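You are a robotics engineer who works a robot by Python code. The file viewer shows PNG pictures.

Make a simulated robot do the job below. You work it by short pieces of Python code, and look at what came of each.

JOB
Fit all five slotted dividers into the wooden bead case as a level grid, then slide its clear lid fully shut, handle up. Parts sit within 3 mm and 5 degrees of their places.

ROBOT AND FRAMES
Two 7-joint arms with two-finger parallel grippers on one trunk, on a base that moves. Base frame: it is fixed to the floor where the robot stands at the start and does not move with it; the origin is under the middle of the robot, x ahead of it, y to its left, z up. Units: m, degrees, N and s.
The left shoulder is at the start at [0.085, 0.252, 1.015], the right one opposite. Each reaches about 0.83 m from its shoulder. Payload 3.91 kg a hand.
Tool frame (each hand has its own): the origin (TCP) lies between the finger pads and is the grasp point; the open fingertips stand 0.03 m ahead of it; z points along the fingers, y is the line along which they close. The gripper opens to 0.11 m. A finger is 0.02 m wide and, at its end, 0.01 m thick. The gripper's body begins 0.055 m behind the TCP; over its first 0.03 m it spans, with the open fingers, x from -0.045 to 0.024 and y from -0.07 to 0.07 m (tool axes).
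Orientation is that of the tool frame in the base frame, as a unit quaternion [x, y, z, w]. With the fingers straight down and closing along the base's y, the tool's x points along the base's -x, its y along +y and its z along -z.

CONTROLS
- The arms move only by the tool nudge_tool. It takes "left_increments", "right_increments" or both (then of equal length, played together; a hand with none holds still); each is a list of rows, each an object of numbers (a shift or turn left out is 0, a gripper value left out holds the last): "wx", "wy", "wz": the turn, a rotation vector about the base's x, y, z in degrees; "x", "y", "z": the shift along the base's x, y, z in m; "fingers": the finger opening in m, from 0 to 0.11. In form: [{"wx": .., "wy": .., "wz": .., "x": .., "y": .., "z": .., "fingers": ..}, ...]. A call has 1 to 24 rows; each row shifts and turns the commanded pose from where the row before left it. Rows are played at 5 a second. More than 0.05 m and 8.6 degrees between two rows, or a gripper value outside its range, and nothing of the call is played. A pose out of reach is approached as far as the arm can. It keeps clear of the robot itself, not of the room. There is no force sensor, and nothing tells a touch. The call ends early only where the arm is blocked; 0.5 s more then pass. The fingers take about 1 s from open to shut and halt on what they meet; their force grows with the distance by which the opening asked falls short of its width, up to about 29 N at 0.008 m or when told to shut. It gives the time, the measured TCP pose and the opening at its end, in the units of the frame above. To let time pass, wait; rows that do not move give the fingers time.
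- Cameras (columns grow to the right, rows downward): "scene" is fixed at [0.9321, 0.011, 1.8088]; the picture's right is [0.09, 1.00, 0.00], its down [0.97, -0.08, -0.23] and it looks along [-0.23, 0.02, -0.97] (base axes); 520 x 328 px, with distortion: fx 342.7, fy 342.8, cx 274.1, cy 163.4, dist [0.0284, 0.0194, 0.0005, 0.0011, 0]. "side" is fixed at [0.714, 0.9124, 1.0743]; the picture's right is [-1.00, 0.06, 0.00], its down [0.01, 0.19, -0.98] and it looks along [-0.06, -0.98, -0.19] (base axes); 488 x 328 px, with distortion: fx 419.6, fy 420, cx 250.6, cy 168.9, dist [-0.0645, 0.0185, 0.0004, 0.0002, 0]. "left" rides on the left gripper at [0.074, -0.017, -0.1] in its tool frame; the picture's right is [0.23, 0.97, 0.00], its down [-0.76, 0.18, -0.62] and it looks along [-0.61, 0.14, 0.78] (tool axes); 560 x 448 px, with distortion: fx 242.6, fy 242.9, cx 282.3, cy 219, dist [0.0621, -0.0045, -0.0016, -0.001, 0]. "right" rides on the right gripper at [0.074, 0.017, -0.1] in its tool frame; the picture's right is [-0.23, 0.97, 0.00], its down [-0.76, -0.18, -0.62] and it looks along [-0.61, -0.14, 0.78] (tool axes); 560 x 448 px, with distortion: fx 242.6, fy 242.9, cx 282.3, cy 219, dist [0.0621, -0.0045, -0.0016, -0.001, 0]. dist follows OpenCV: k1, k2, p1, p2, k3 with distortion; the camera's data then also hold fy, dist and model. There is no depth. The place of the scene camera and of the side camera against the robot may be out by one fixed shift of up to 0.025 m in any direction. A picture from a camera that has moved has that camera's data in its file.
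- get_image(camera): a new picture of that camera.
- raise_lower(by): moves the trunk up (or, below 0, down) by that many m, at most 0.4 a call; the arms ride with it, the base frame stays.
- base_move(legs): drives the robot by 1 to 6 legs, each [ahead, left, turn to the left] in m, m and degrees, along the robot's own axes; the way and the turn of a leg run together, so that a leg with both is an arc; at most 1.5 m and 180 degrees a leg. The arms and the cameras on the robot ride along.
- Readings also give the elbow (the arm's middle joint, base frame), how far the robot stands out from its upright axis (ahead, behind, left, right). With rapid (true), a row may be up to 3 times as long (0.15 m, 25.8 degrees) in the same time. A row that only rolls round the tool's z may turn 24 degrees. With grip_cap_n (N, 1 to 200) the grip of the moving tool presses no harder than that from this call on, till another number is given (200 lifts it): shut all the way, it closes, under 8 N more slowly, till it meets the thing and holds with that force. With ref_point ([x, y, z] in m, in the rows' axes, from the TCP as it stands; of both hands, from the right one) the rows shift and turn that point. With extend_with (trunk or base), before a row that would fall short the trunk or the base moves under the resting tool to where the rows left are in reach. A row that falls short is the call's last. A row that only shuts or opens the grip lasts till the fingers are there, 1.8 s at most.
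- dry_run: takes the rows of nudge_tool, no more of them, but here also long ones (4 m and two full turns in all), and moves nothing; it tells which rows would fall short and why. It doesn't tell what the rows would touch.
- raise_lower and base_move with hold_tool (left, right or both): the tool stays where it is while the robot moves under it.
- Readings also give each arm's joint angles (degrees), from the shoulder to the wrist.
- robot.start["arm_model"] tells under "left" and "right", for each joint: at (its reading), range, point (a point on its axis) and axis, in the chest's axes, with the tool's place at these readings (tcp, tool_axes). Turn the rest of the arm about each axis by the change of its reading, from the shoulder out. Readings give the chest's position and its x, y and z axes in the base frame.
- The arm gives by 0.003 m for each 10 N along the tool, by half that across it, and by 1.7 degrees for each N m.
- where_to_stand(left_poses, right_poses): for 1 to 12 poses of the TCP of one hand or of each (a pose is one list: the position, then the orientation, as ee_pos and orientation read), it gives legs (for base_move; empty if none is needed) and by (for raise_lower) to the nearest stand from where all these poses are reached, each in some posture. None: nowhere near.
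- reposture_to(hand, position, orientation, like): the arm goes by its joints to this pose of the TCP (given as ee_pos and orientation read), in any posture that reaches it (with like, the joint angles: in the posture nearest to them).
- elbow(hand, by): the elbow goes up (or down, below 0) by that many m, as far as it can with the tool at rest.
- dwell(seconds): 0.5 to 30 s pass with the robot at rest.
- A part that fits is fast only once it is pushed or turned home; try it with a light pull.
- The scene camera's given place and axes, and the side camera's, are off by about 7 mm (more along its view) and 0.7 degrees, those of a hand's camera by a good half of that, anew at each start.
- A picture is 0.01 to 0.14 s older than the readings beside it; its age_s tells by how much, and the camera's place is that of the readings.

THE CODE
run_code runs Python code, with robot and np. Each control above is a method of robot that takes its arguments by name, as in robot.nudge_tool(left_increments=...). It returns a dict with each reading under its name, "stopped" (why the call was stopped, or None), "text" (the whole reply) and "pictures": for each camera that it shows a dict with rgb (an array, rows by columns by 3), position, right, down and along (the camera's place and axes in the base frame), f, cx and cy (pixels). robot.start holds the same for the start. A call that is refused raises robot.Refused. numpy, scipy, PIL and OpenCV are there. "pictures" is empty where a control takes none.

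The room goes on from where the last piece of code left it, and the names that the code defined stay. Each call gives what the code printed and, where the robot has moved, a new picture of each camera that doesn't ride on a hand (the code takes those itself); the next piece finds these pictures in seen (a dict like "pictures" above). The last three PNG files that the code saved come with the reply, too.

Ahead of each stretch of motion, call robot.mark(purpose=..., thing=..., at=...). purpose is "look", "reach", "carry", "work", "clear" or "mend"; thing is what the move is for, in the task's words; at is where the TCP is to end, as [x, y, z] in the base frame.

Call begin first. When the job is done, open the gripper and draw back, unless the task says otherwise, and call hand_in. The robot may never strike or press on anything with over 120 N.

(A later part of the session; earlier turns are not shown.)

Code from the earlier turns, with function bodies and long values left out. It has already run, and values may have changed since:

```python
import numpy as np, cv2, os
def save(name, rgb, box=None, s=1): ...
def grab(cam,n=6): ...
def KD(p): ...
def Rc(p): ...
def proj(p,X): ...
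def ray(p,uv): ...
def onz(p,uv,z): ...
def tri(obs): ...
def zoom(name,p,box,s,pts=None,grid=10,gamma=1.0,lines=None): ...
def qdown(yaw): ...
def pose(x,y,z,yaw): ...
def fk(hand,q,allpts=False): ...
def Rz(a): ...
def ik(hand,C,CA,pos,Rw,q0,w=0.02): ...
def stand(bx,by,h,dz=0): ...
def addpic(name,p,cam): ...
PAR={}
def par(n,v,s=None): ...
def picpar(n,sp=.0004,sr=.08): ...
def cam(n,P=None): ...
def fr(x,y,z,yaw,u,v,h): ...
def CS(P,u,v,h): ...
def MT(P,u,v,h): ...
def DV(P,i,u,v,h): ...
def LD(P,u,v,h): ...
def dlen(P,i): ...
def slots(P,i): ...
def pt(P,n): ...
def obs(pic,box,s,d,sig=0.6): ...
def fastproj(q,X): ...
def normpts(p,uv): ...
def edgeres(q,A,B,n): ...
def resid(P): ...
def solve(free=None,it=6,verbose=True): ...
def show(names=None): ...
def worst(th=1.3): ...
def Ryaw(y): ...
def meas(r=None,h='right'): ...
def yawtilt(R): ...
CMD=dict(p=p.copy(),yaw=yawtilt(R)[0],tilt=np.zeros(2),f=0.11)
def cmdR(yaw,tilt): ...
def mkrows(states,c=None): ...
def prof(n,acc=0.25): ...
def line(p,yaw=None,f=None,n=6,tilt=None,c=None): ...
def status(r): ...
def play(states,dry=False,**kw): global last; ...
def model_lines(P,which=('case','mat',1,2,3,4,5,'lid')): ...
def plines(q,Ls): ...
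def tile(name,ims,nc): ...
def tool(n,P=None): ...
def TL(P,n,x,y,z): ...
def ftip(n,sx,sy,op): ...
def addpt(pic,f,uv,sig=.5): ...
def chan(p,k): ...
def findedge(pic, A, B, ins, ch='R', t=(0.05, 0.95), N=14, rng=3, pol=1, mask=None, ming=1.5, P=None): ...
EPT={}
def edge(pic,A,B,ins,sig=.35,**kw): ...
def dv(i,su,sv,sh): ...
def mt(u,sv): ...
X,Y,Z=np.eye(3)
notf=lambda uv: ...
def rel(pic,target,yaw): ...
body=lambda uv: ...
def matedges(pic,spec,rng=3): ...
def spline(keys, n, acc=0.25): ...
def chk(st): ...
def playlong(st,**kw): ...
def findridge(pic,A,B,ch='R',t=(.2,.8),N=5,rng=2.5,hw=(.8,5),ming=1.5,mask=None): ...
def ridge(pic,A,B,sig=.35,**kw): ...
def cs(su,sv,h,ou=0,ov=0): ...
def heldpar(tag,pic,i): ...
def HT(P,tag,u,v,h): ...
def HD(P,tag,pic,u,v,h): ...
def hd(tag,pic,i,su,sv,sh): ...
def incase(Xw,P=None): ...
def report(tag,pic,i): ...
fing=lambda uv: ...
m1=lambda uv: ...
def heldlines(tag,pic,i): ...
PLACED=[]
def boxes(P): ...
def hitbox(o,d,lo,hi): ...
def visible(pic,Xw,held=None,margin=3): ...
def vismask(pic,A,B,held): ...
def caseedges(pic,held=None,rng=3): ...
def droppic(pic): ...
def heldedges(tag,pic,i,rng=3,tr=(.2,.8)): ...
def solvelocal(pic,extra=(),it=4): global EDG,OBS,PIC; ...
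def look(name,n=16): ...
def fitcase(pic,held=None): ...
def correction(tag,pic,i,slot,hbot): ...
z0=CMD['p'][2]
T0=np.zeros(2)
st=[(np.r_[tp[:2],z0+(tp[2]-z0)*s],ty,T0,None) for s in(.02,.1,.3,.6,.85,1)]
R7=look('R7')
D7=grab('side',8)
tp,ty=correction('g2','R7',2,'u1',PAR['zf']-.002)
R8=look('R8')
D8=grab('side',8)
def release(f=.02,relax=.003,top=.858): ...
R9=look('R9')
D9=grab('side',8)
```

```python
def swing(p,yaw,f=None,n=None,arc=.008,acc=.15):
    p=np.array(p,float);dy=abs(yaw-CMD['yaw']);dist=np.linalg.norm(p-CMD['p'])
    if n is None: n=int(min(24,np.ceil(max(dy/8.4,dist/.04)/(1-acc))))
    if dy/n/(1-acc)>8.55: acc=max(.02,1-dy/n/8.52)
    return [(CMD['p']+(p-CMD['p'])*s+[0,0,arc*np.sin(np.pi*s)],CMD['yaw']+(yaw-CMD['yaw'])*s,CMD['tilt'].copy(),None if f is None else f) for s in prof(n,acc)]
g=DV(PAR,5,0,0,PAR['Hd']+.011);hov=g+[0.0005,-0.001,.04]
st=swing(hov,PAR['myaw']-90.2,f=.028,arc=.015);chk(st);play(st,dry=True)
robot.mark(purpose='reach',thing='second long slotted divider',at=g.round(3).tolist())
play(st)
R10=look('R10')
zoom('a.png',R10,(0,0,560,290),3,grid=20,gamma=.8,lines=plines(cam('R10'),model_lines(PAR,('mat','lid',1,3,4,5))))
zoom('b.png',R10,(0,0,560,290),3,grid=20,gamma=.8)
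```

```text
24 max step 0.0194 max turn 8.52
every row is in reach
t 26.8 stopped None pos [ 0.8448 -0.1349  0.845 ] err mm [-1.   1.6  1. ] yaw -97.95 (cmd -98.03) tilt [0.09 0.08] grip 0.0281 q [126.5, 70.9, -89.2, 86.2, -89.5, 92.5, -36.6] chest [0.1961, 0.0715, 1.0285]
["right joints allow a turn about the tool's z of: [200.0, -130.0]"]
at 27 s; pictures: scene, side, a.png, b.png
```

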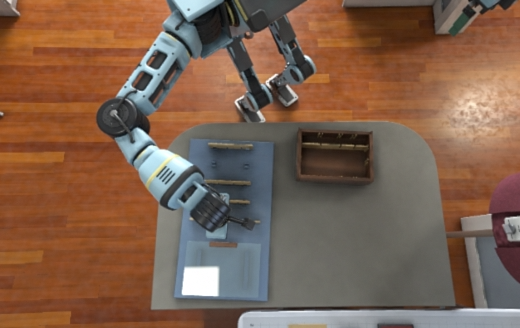

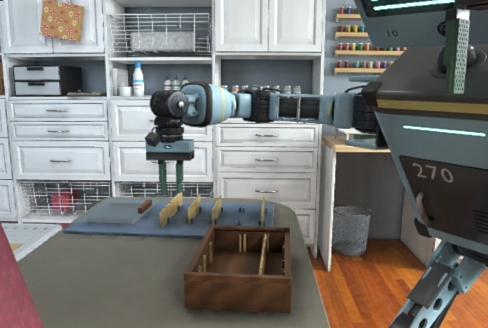

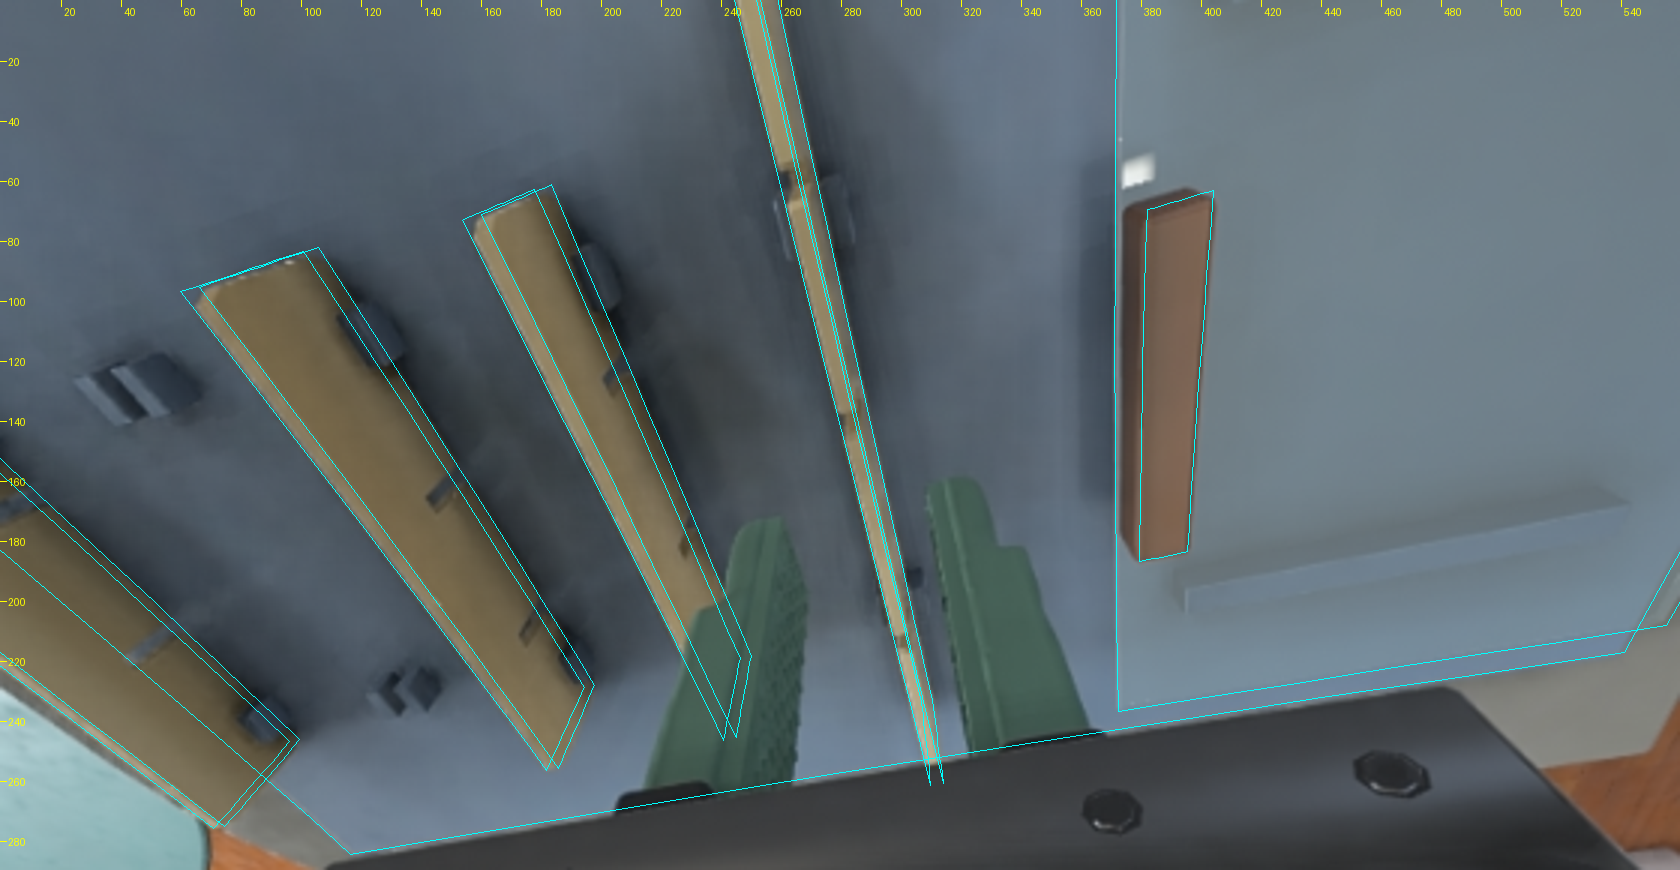

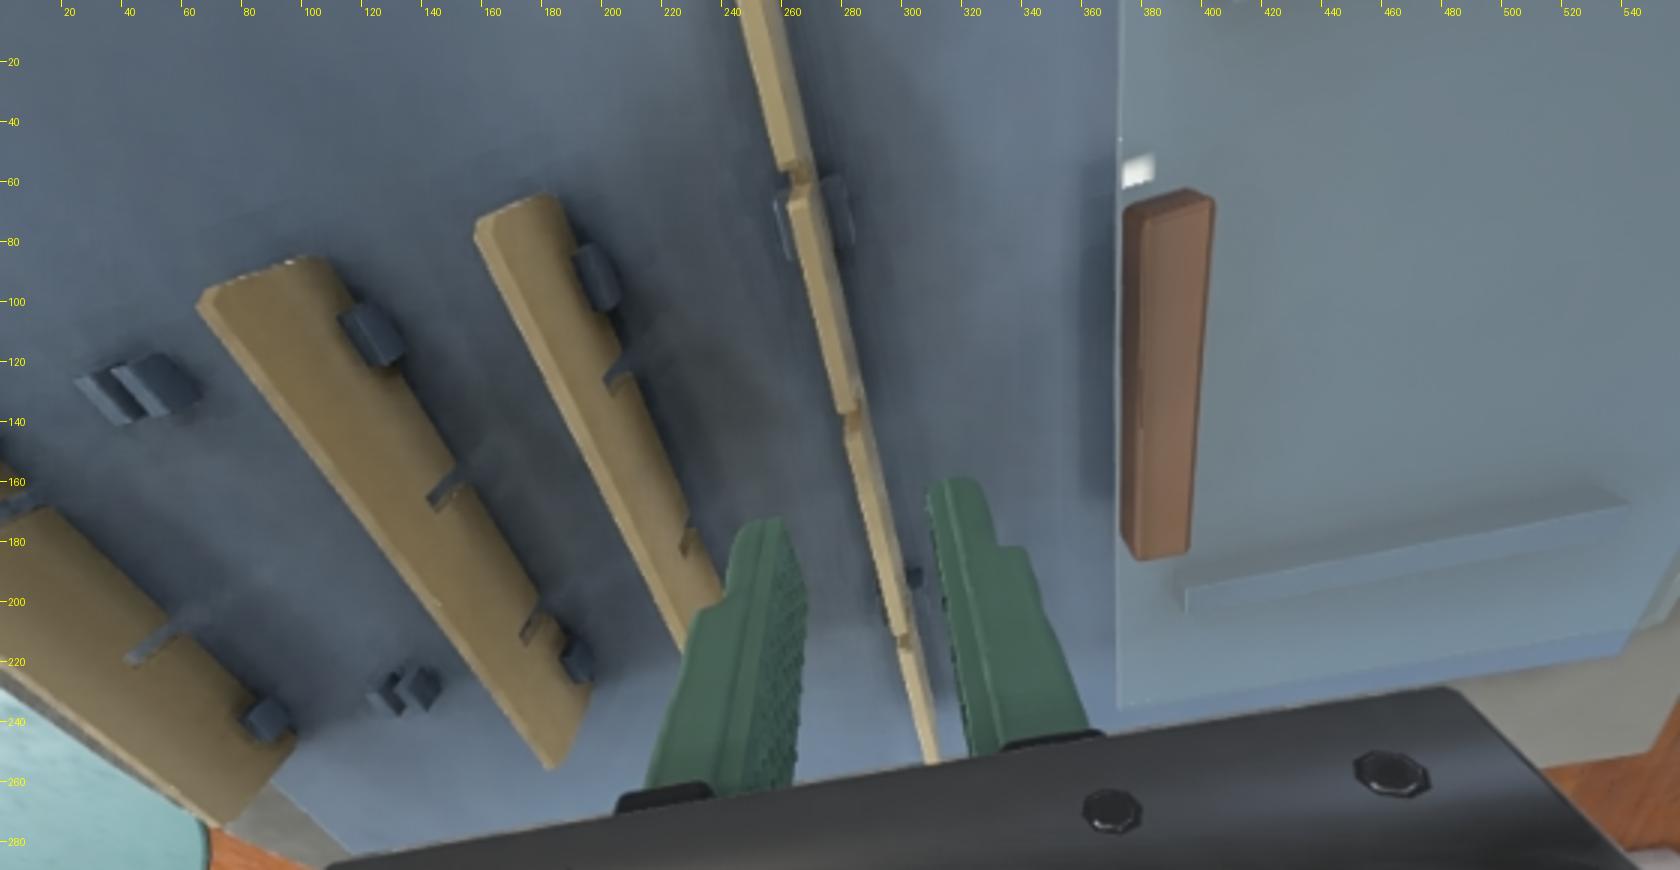

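```python
STAND=[1,3,4,5]
def indiv(i,Xw): return Rz(-PAR['myaw']-PAR[f'd{i}yaw'])@(Xw-DV(PAR,i,0,0,0))
def matedges(pic,rng=3,skip=(),held=None):
    q=cam(pic);U=Rz(PAR['myaw'])@X;V=Rz(PAR['myaw'])@Y
    def E(A,B,ins,own=None,**kw):
        a,b=pt(PAR,A),pt(PAR,B);Xs=a+(b-a)*np.linspace(0,1,41)[:,None];uv=fastproj(q,Xs);v=[]
        for x in Xs:
            ok=visible(pic,x,held)
            for j in STAND:
                if ok and j!=own:
                    o=indiv(j,q['position']);l=dlen(PAR,j)+.002
                    ok=not hitbox(o,(indiv(j,x)-o)*1.3,(-.004,-l,0),(.004,l,PAR['Hd']+.002))
            v.append(ok)
        v=np.array(v)
        if v.sum()<4: return
        def m(u):
            j=np.argmin(np.linalg.norm(uv-u,axis=1));return bool(v[max(0,j-1):j+2].all())
        edge(pic,A,B,ins,mask=m,rng=rng,**kw)
    for i in STAND:
        if i in skip: continue
        c=indiv(i,q['position']);s=1 if c[0]>0 else -1;l=dlen(PAR,i)
        E(dv(i,-s,1,1),dv(i,-s,-1,1),s*U,own=i,N=16,ming=3)
        if abs(c[0])>.03:
            if i not in(2,5): E(dv(i,s,1,0),dv(i,s,-1,0),Z,own=i,t=(.35,.55) if i==3 else (.4,.55),N=3,sig=.7)
            for sv in(1,-1): E(dv(i,-s if sv*c[1]>l else s,sv,1),dv(i,-s if sv*c[1]>l else s,sv,0),-sv*V,own=i,t=(.2,.75),N=5,ming=3)
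    E(mt(0,1),mt(0,-1),U,ch='RB',pol=-1,sig=.6,ming=2)
def fitmat(pic,skip=(),held=None):
    for rng in(4.5,2):
        droppic(pic);matedges(pic,rng,skip,held);solvelocal(pic)
obs('R10',(0,0),3,dict(d5_s3=(795,187),d5_s2=(850,421),d5_s1=(903,641),lid_nm=(1118,709),h_tnm=(1140,562),h_tfm=(1190,552),h_tfp=(1216,197),h_tnp=(1143,217),h_bnm=(1120,536),h_bnp=(1122,207)),.8)
fitmat('R10')
solve(it=2);show([k for k in PAR if k[0] in 'dlhm' and not k.startswith('left')]+['zt','zm','Hd','cl','a','b','u1','u2','v1','v2','v3']+[k for k in PAR if k.startswith('right')]);worst(1.8)
zoom('a.png',R10,(0,0,560,290),3,grid=20,gamma=.8,lines=plines(cam('R10'),model_lines(PAR,('mat','lid',1,3,4,5))),pts=EPT['R10'])
print(tool('R10')[0],yawtilt(tool('R10')[1]),DV(PAR,5,0,0,PAR['Hd']+.011),PAR['myaw']+PAR['d5yaw']-90)
```

```text
rms 0.7777835862759158 89
rms 0.787860423696202 89
rms 0.5505121253338239 1510
hn=44.09(0.89) mx=592.09(0.48) my=-100.08(0.57) myaw=-7.88(0.13) mw=134.22(0.42) ml=476.78(1.31) lx=906.93(0.83) ly=-145.21(0.69) lyaw=-7.69(0.21) lz=19.56(0.94) lw=108.18(0.60) ll=149.92(1.23) hw=39.75(0.26) h0=1.75(0.61) h1=14.62(0.65) hh=14.41(0.68) d1x=615.93(0.44) d1y=-104.24(0.43) d1yaw=-0.02(0.17) d1lean=-0.04(0.55) d2x=673.47(0.59) d2y=-111.92(0.47) d2yaw=-0.05(0.16) d2lean=-0.55(1.24) d3x=730.67(0.43) d3y=-120.09(0.46) d3yaw=0.04(0.14) d3lean=-0.24(0.28) d4x=788.07(0.48) d4y=-128.05(0.50) d4yaw=0.01(0.16) d4lean=-0.13(0.28) d5x=845.47(0.56) d5y=-135.84(0.59) d5yaw=-0.06(0.15) d5lean=0.16(0.43) zt=748.82(0.85) zm=4.93(0.72) Hd=39.26(0.30) cl=0.63(0.17) a=69.58(0.17) b=104.48(0.24) u1=-31.51(0.25) u2=14.11(0.24) v1=-44.08(0.19) v2=18.02(0.20) v3=61.89(0.25) right_p0=-2.39(0.25) right_r0=0.37(0.07) right_p1=1.51(0.36) right_r1=0.37(0.08) right_p2=-4.68(0.51) right_r2=-0.17(0.08)
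R1 far_3a_b [-0.9 -1.8]
R1 d1_bm [2.3 0. ]
R2 d2_s3 [-0.6 -2. ]
R10 d5_s3 [-0.8 -1.8]
[ 0.84470237 -0.13505216  0.84530226] (np.float64(-97.98736262005087), array([0.02872059, 0.0535332 ])) [ 0.84555404 -0.13585181  0.80401508] -97.94031573953683
at 27 s; pictures: a.png
```

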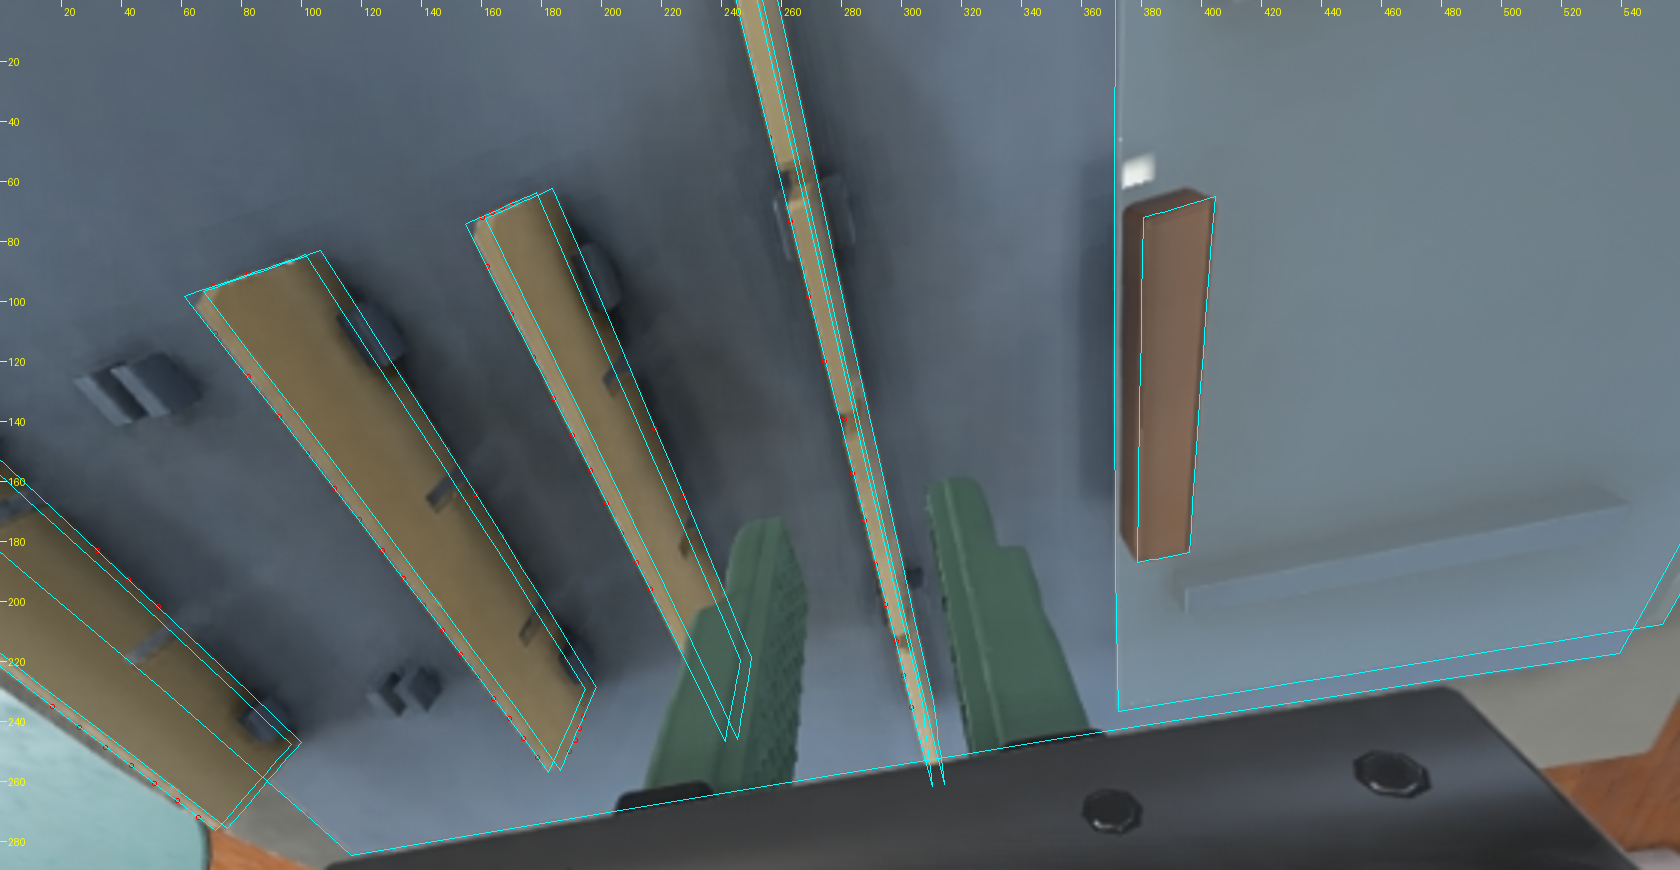

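```python
def grasp(i,pic):
    g=DV(PAR,i,0,0,PAR['Hd']+.011)
    tp,ty=rel(pic,g,PAR['myaw']+PAR[f'd{i}yaw']-90)
    st=line(tp,ty,0.016,n=5)
    for k,s in enumerate(st):
        w=min(1,(k+1)/2); st[k]=(np.r_[CMD['p'][:2]+(tp[:2]-CMD['p'][:2])*w,s[0][2]],CMD['yaw']+(ty-CMD['yaw'])*w,s[2],s[3])
    st.append((tp,ty,np.zeros(2),0.0))
    return play(st)
grasp(5,'R10')
R11=look('R11');fitmat('R11',skip=(5,))
heldpar('g5','R11',5)
zoom('a.png',R11,(0,0,560,290),3,grid=20,gamma=.8,lines=plines(cam('R11'),model_lines(PAR,('mat','lid',1,3,4))+heldlines('g5','R11',5)),pts=EPT['R11'])
zoom('b.png',R11,(200,0,340,200),6,grid=10,gamma=.8)
```

```text
t 28.6 stopped None pos [ 0.8449 -0.1384  0.803 ] err mm [-1.8 -1.1  0.3] yaw -97.95 (cmd -97.98) tilt [0.01 0.16] grip 0.0031 q [121.7, 70.8, -90.2, 85.6, -90.7, 86.9, -37.1] chest [0.1961, 0.0715, 1.0285]
["right joints allow a turn about the tool's z of: [200.0, -130.0]"]
rms 0.16571196479925426 40
rms 0.15359792032484393 40
held [ 0.0016 -0.0011  0.0097] [ 1.e+00  9.e-04 -4.e-04]
at 29 s; pictures: scene, side, a.png, b.png
```

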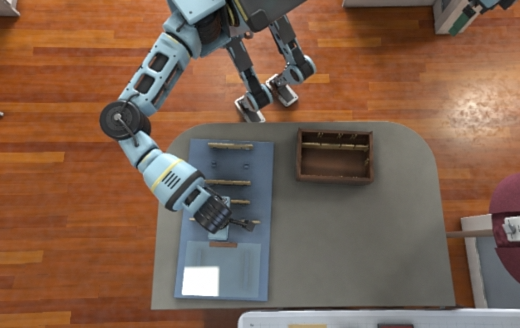

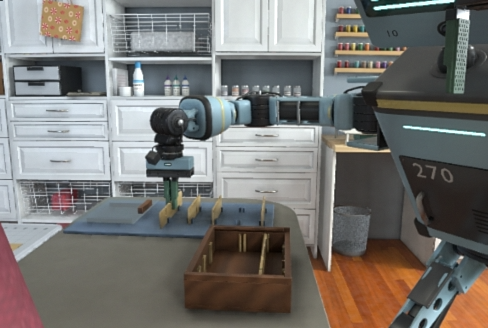

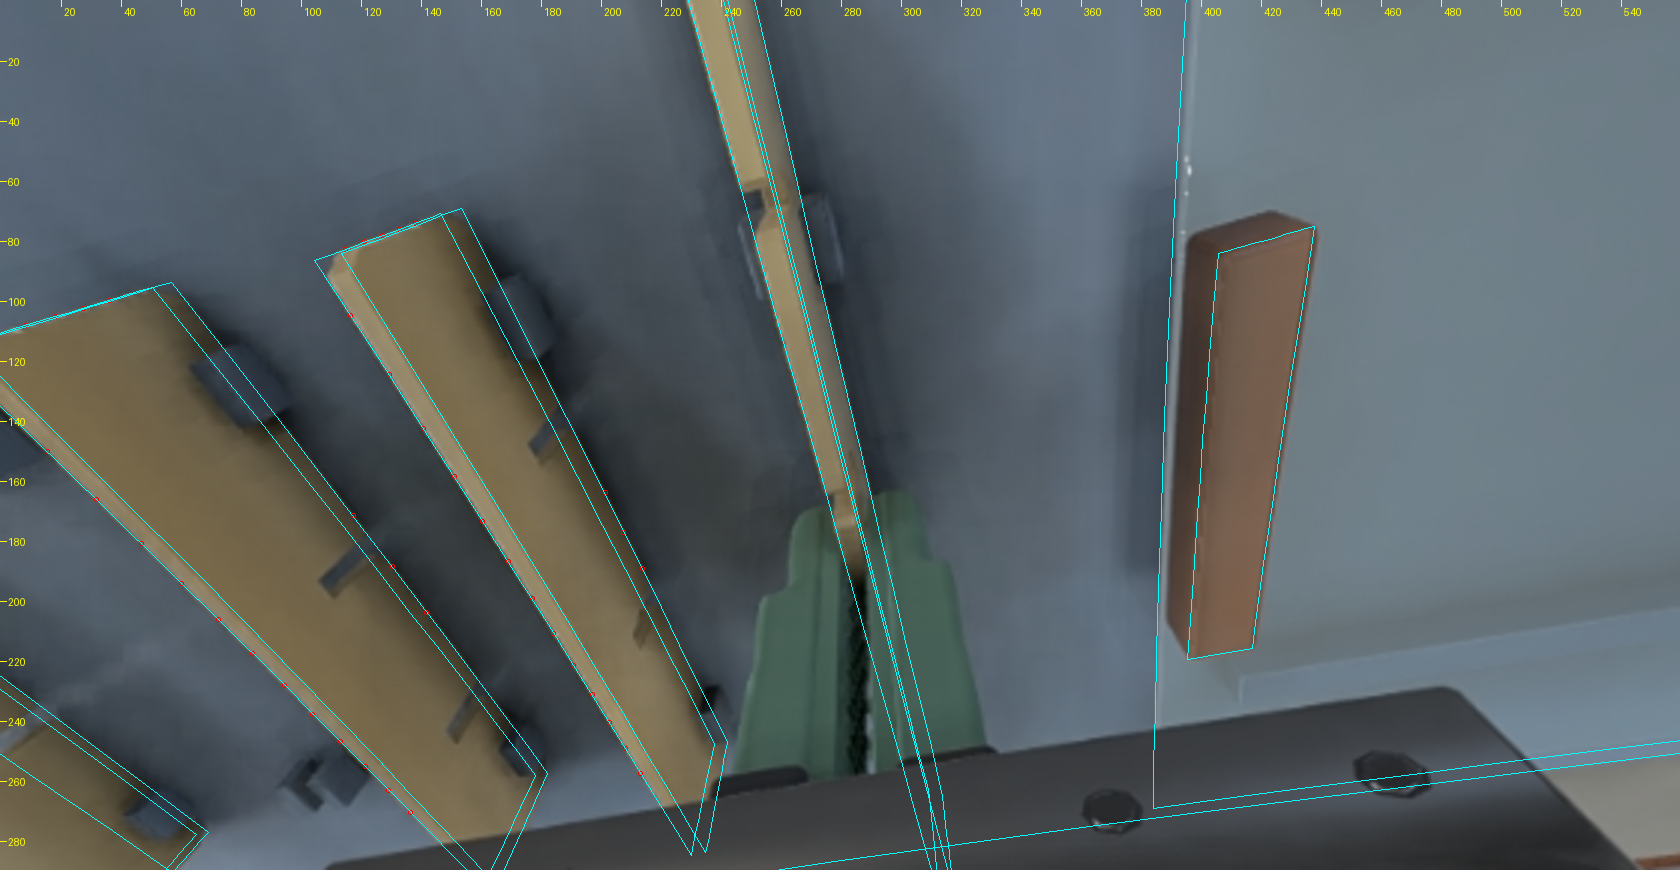

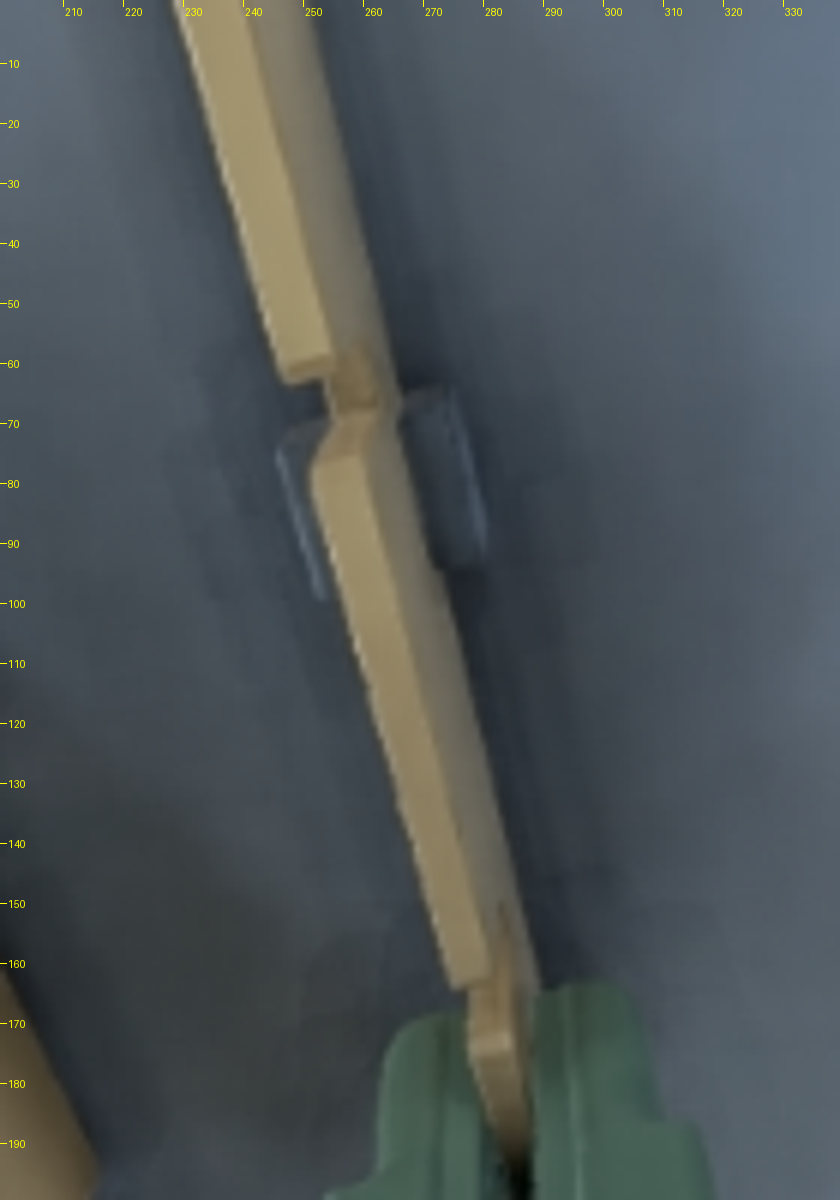

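```python
def tcp_for(tag,slot,hbot,yaw):
    tgt=CS(PAR,PAR[slot],0,hbot) if slot[0]=='u' else CS(PAR,0,PAR[slot],hbot)
    return tgt-Ryaw(yaw)@HT(PAR,tag,0,0,0)
BIAS=np.array([-.001,.0008,.001])
yw=PAR['cyaw']-90
hv=tcp_for('g5','u2',.060,yw)-BIAS
up=np.r_[CMD['p'][:2],.872]
st=spline([(up,CMD['yaw']),(np.r_[hv[:2],.872],yw),(hv,yw)],18,acc=.22);chk(st)
for s in st: print(s[0].round(4),round(s[1],1))
```

```text
18 max step 0.033 max turn 0.03
[ 0.8467 -0.1373  0.8069] -98.0
[ 0.8467 -0.1373  0.8194] -98.0
[ 0.8467 -0.1373  0.8402] -98.0
[ 0.844  -0.1311  0.8627] -98.0
[ 0.8344 -0.1095  0.872 ] -98.0
[ 0.8211 -0.0793  0.872 ] -98.0
[ 0.8078 -0.0491  0.872 ] -98.1
[ 0.7945 -0.0188  0.872 ] -98.1
[0.7811 0.0114 0.872 ] -98.1
[0.7678 0.0416 0.872 ] -98.2
[0.7545 0.0718 0.872 ] -98.2
[0.7412 0.102  0.872 ] -98.3
[0.7279 0.1322 0.872 ] -98.3
[0.7145 0.1624 0.872 ] -98.3
[0.7031 0.1884 0.8713] -98.4
[0.6973 0.2015 0.8647] -98.4
[0.6947 0.2075 0.8587] -98.4
[0.6938 0.2095 0.8568] -98.4
at 29 s; pictures: none, as the robot has not moved
```

```python
robot.mark(purpose='carry',thing='second long slotted divider',at=[round(hv[0],3),round(hv[1],3),0.804])
play(st);STAND.remove(5)
R12=look('R12');D12=grab('side',8);addpic('D12',D12,'side')
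fitcase('R12',('g5',5))
heldedges('g5','R12',5,tr=(.2,.75))
zoom('a.png',R12,(0,0,560,290),3,grid=20,gamma=.65,lines=plines(cam('R12'),model_lines(PAR,('case',))+heldlines('g5','R12',5)),pts=EPT['R12'])
zoom('b.png',R12,(200,0,340,200),6,grid=10,gamma=.8)
tile('c.png',[zoom(None,D12,(205,195,275,290),11,grid=10,gamma=.7),zoom(None,D12,(205,195,275,290),11,grid=10,gamma=.7,lines=plines(cam('D12'),model_lines(PAR,('case',))+heldlines('g5','R12',5)))],2)
report('g5','R12',5)
```

```text
t 32.5 stopped None pos [0.6936 0.2092 0.8576] err mm [-0.2 -0.3  0.8] yaw -98.35 (cmd -98.38) tilt [0.01 0.16] grip 0.003 q [127.7, 28.2, -89.1, 88.7, -87.3, 92.2, 9.0] chest [0.1961, 0.0714, 1.029]
["right joints allow a turn about the tool's z of: [160.0, -180.0]"]
rms 0.7260276673201876 105
rms 0.7924409199999594 101
R12 tool [0.6929 0.2099 0.8558] -cmd [-0.87  0.35 -0.92] (np.float64(-98.40100295490386), array([0.13031399, 0.23329867]))
R12_p0=-0.18(0.42) R12_p1=-0.94(0.39) R12_p2=2.97(0.21) R12_r0=-0.00(0.11) R12_r1=0.05(0.10) R12_r2=-0.07(0.09)
1 bottom [ 14.14 103.51  58.3 ] top [ 14.31 103.42  97.56]
0 bottom [14.09 -0.34 58.09] top [14.27 -0.42 97.34]
-1 bottom [  14.05 -104.19   57.87] top [  14.22 -104.27   97.13]
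at 33 s; pictures: scene, side, a.png, b.png, c.png
```

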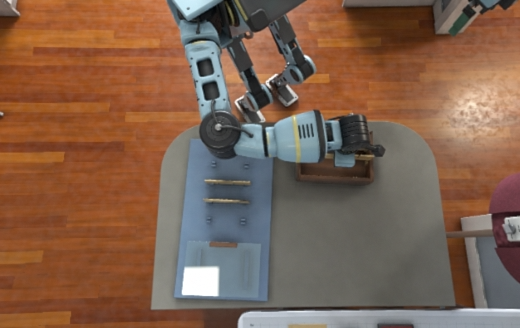

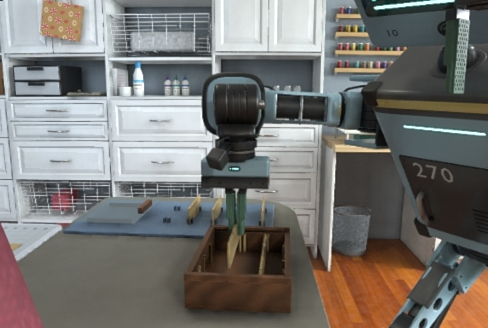

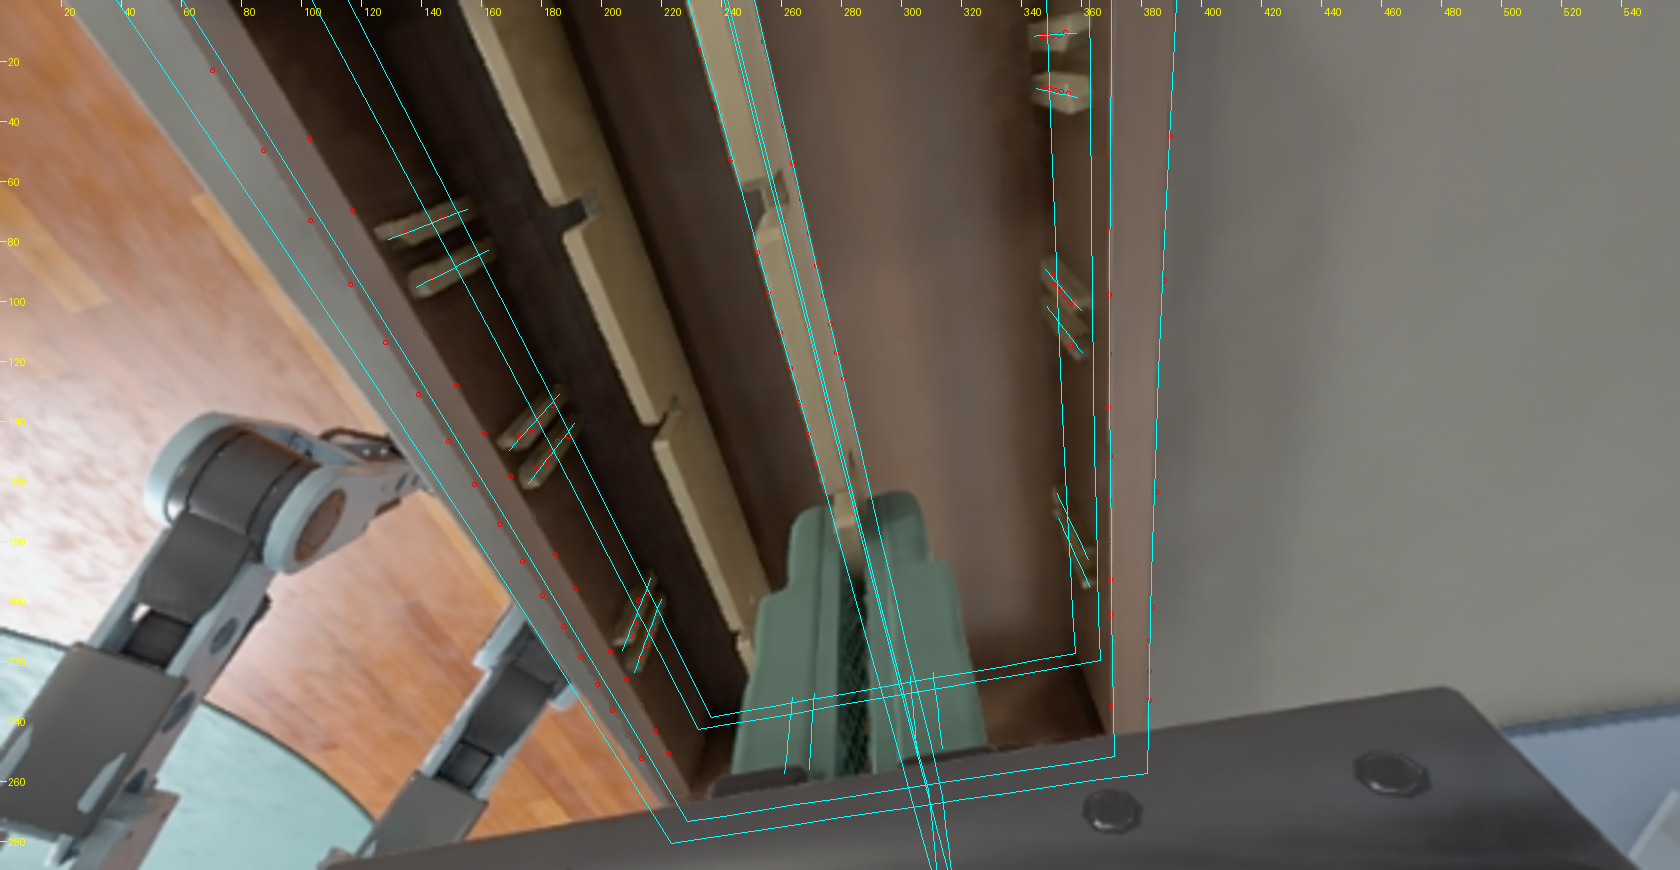

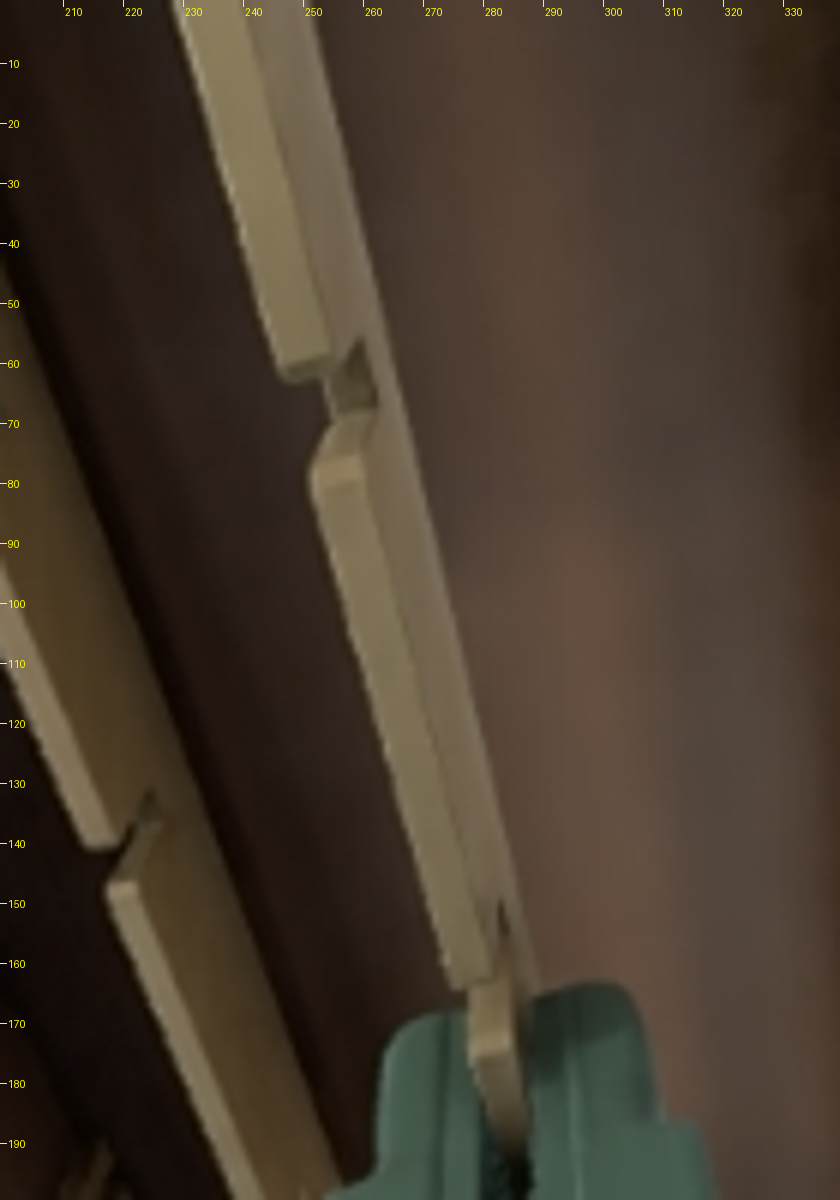

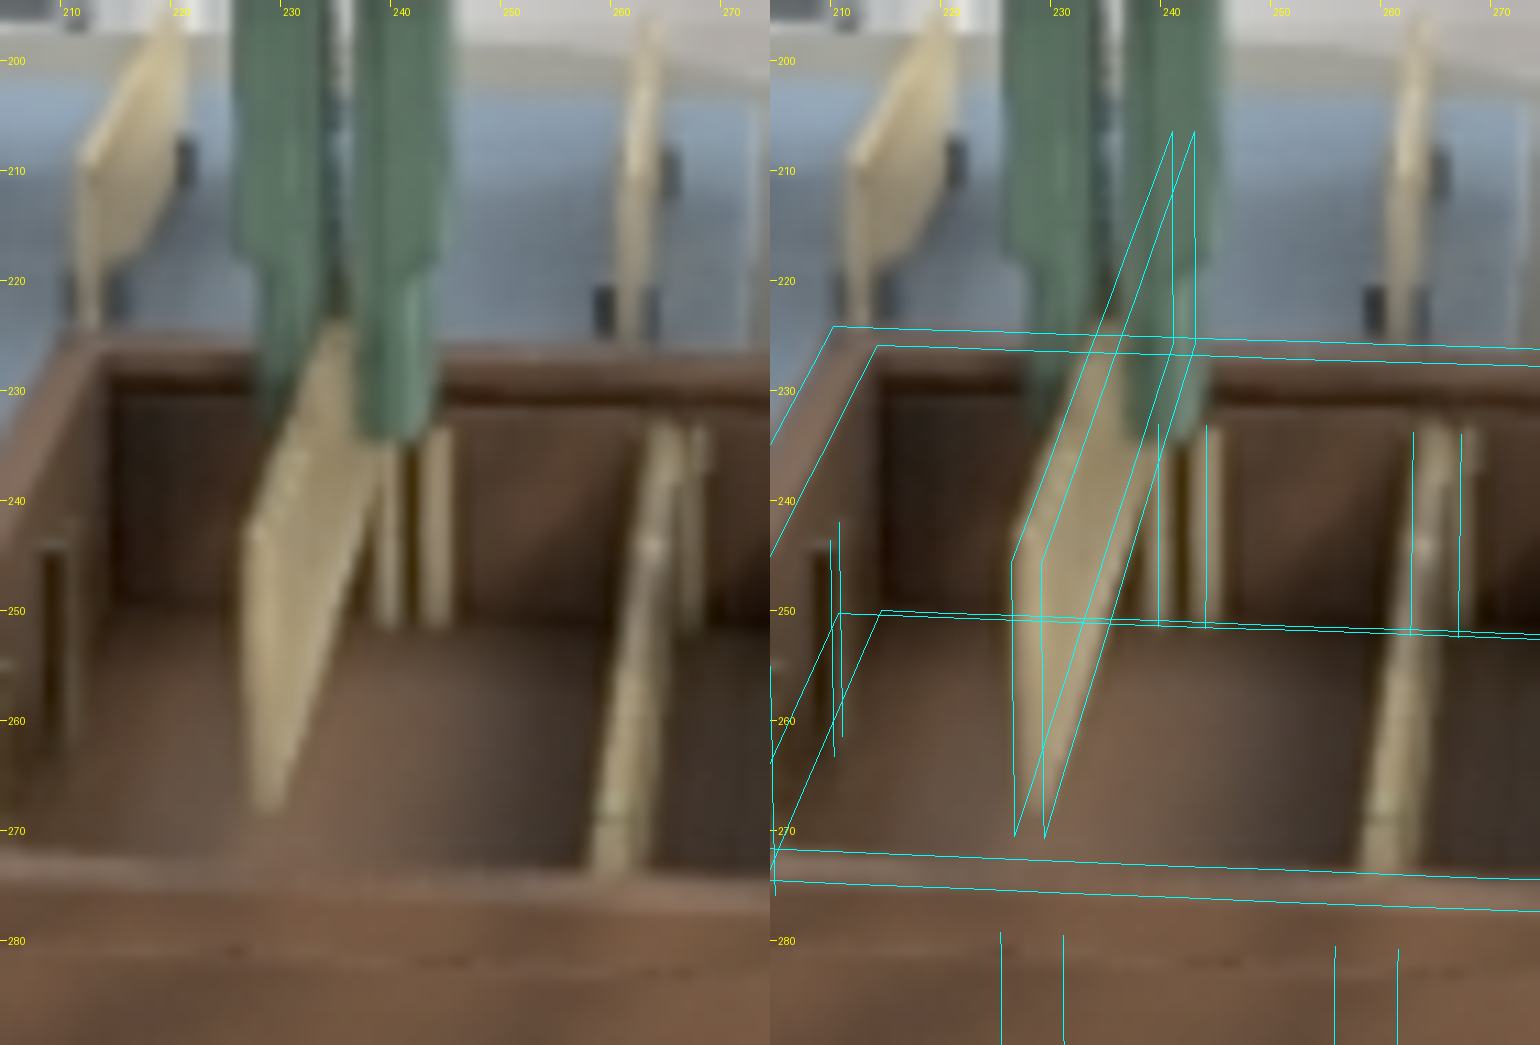

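```python
addpt('R12',lambda P:HD(P,'g5','R12',0,P['v3'],P['Hd']),(199.5+(305+338)/2/6,-.5+(357+483)/2/6),.8)
addpt('R12',lambda P:HD(P,'g5','R12',0,P['v2'],P['Hd']),(199.5+(468+490)/2/6,-.5+(980+1050)/2/6),1.)
ridge('D12',hd('g5','R12',5,0,1,1),hd('g5','R12',5,0,1,0),t=(.8,.88),N=3,hw=(.8,2.5),sig=.6)
addpt('D12',hd('g5','R12',5,0,1,0),(204.5+268/11,194.5+812/11),.6)
edge('D12',hd('g5','R12',5,1,1,1),hd('g5','R12',5,1,1,0),-X,t=(.15,.8),N=6,ch='G')
edge('D12',hd('g5','R12',5,1,1,1),hd('g5','R12',5,1,0,1),-Z,t=(.1,.6),N=5,ch='G')
edge('D12',hd('g5','R12',5,-1,1,0),hd('g5','R12',5,-1,0,0),Z,t=(.1,.9),N=6,ch='G')
solve(it=2)
droppic('R12');caseedges('R12',('g5',5),2);heldedges('g5','R12',5,tr=(.2,.75))
solve(it=2)
CASEP=['cx','cy','cyaw','zt','a','b','w','H','hn','zf','zr','u1','u2','v1','v2','v3','g','e','Hd','td','cl']
show(CASEP+[k for k in PAR if k.startswith(('right','R12','g5','g2'))])
report('g5','R12',5);report('g2','R8',2)
```

```text
rms 0.563391247325668 1698
rms 0.5633935245637198 1698
cx=679.44(0.33) cy=214.29(0.34) cyaw=-8.41(0.08) zt=748.18(0.76) a=69.75(0.15) b=104.67(0.22) w=9.60(0.06) H=55.47(0.57) hn=45.49(0.72) zf=4.95(0.64) zr=43.53(0.58) u1=-31.62(0.24) u2=14.05(0.23) v1=-44.25(0.18) v2=17.96(0.18) v3=62.02(0.22) g=4.26(0.04) e=2.96(0.16) Hd=39.21(0.26) td=4.05(0.14) cl=0.79(0.17) right_p0=-2.39(0.23) right_r0=0.36(0.07) right_p1=1.33(0.32) right_r1=0.37(0.08) right_p2=-4.31(0.45) right_r2=-0.20(0.07) g2x=0.64(0.34) g2y=0.46(0.17) g2z=11.96(0.45) g2yaw=-0.13(0.14) g2pdeg=-0.10(0.19) g2rdeg=-0.22(0.25) g5x=1.30(0.30) g5y=0.11(0.19) g5z=9.26(0.43) g5yaw=-0.10(0.16) g5pdeg=-0.10(0.19) g5rdeg=-0.01(0.22) R12_p0=-0.15(0.48) R12_r0=-0.04(0.11) R12_p1=-0.58(0.49) R12_r1=0.04(0.10) R12_p2=1.80(0.42) R12_r2=-0.03(0.10)
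1 bottom [ 13.77 103.43  60.72] top [ 13.96 103.27  99.92]
0 bottom [14.04 -0.45 60.3 ] top [14.22 -0.61 99.51]
-1 bottom [  14.3  -104.34   59.88] top [  14.48 -104.49   99.09]
1 bottom [ -31.5  -104.19    7.62] top [ -31.47 -104.11   46.83]
0 bottom [-31.7   -0.31   7.41] top [-31.67  -0.23  46.62]
-1 bottom [-31.91 103.58   7.2 ] top [-31.87 103.66  46.41]
at 33 s; pictures: none, as the robot has not moved
```

```python
def enter(tag,pic,i,slot,h=.037,gain=.8):
    tp,ty=correction(tag,pic,i,slot,h)
    ty=CMD['yaw']+(ty-CMD['yaw'])*gain;z0=CMD['p'][2]
    st=[(np.r_[tp[:2],z0+(tp[2]-z0)*s],ty,np.zeros(2),None) for s in(.05,.22,.45,.62,.76,.89,1)]
    return play(st)
def check(name,tag,i,sidebox=(205,205,295,290)):
    p=look(name);fitcase(name,(tag,i));report(tag,name,i)
    zoom('a.png',p,(0,0,560,290),3,grid=20,gamma=.6,lines=plines(cam(name),heldlines(tag,name,i)))
    d=grab('side',8);addpic('D'+name,d,'side')
    tile('b.png',[zoom(None,d,sidebox,8,grid=10,gamma=.7),zoom(None,d,sidebox,8,grid=10,gamma=.7,lines=plines(cam('D'+name),heldlines(tag,name,i)))],2)
enter('g5','R12',5,'u2')
check('R13','g5',5)
```

```text
correction (case frame, mm) [ 2.00e-02  4.50e-01 -2.33e+01] yaw -0.14 end height diff 0.83
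t 34.2 stopped None pos [0.6941 0.2116 0.8339] err mm [0.2 1.7 0.4] yaw -98.35 (cmd -98.49) tilt [0.17 0.15] grip 0.003 q [126.7, 28.1, -91.5, 88.7, -88.1, 89.4, 9.0] chest [0.1961, 0.0715, 1.0286]
["right joints allow a turn about the tool's z of: [160.0, -180.0]"]
rms 0.6122399216470011 88
rms 0.6468380610637204 88
R13 tool [0.6939 0.2115 0.8344] -cmd [-0.01  1.59  0.94] (np.float64(-98.4426229346369), array([0.07264662, 0.19970921]))
R13_p0=-0.56(0.39) R13_p1=-0.31(0.35) R13_p2=0.92(0.18) R13_r0=0.01(0.11) R13_r1=0.15(0.10) R13_r2=-0.00(0.09)
1 bottom [ 14.48 104.68  38.01] top [ 14.63 104.58  77.21]
0 bottom [14.61  0.79 37.75] top [14.75  0.7  76.96]
-1 bottom [  14.73 -103.09   37.49] top [  14.87 -103.19   76.7 ]
at 34 s; pictures: scene, side, a.png, b.png
```

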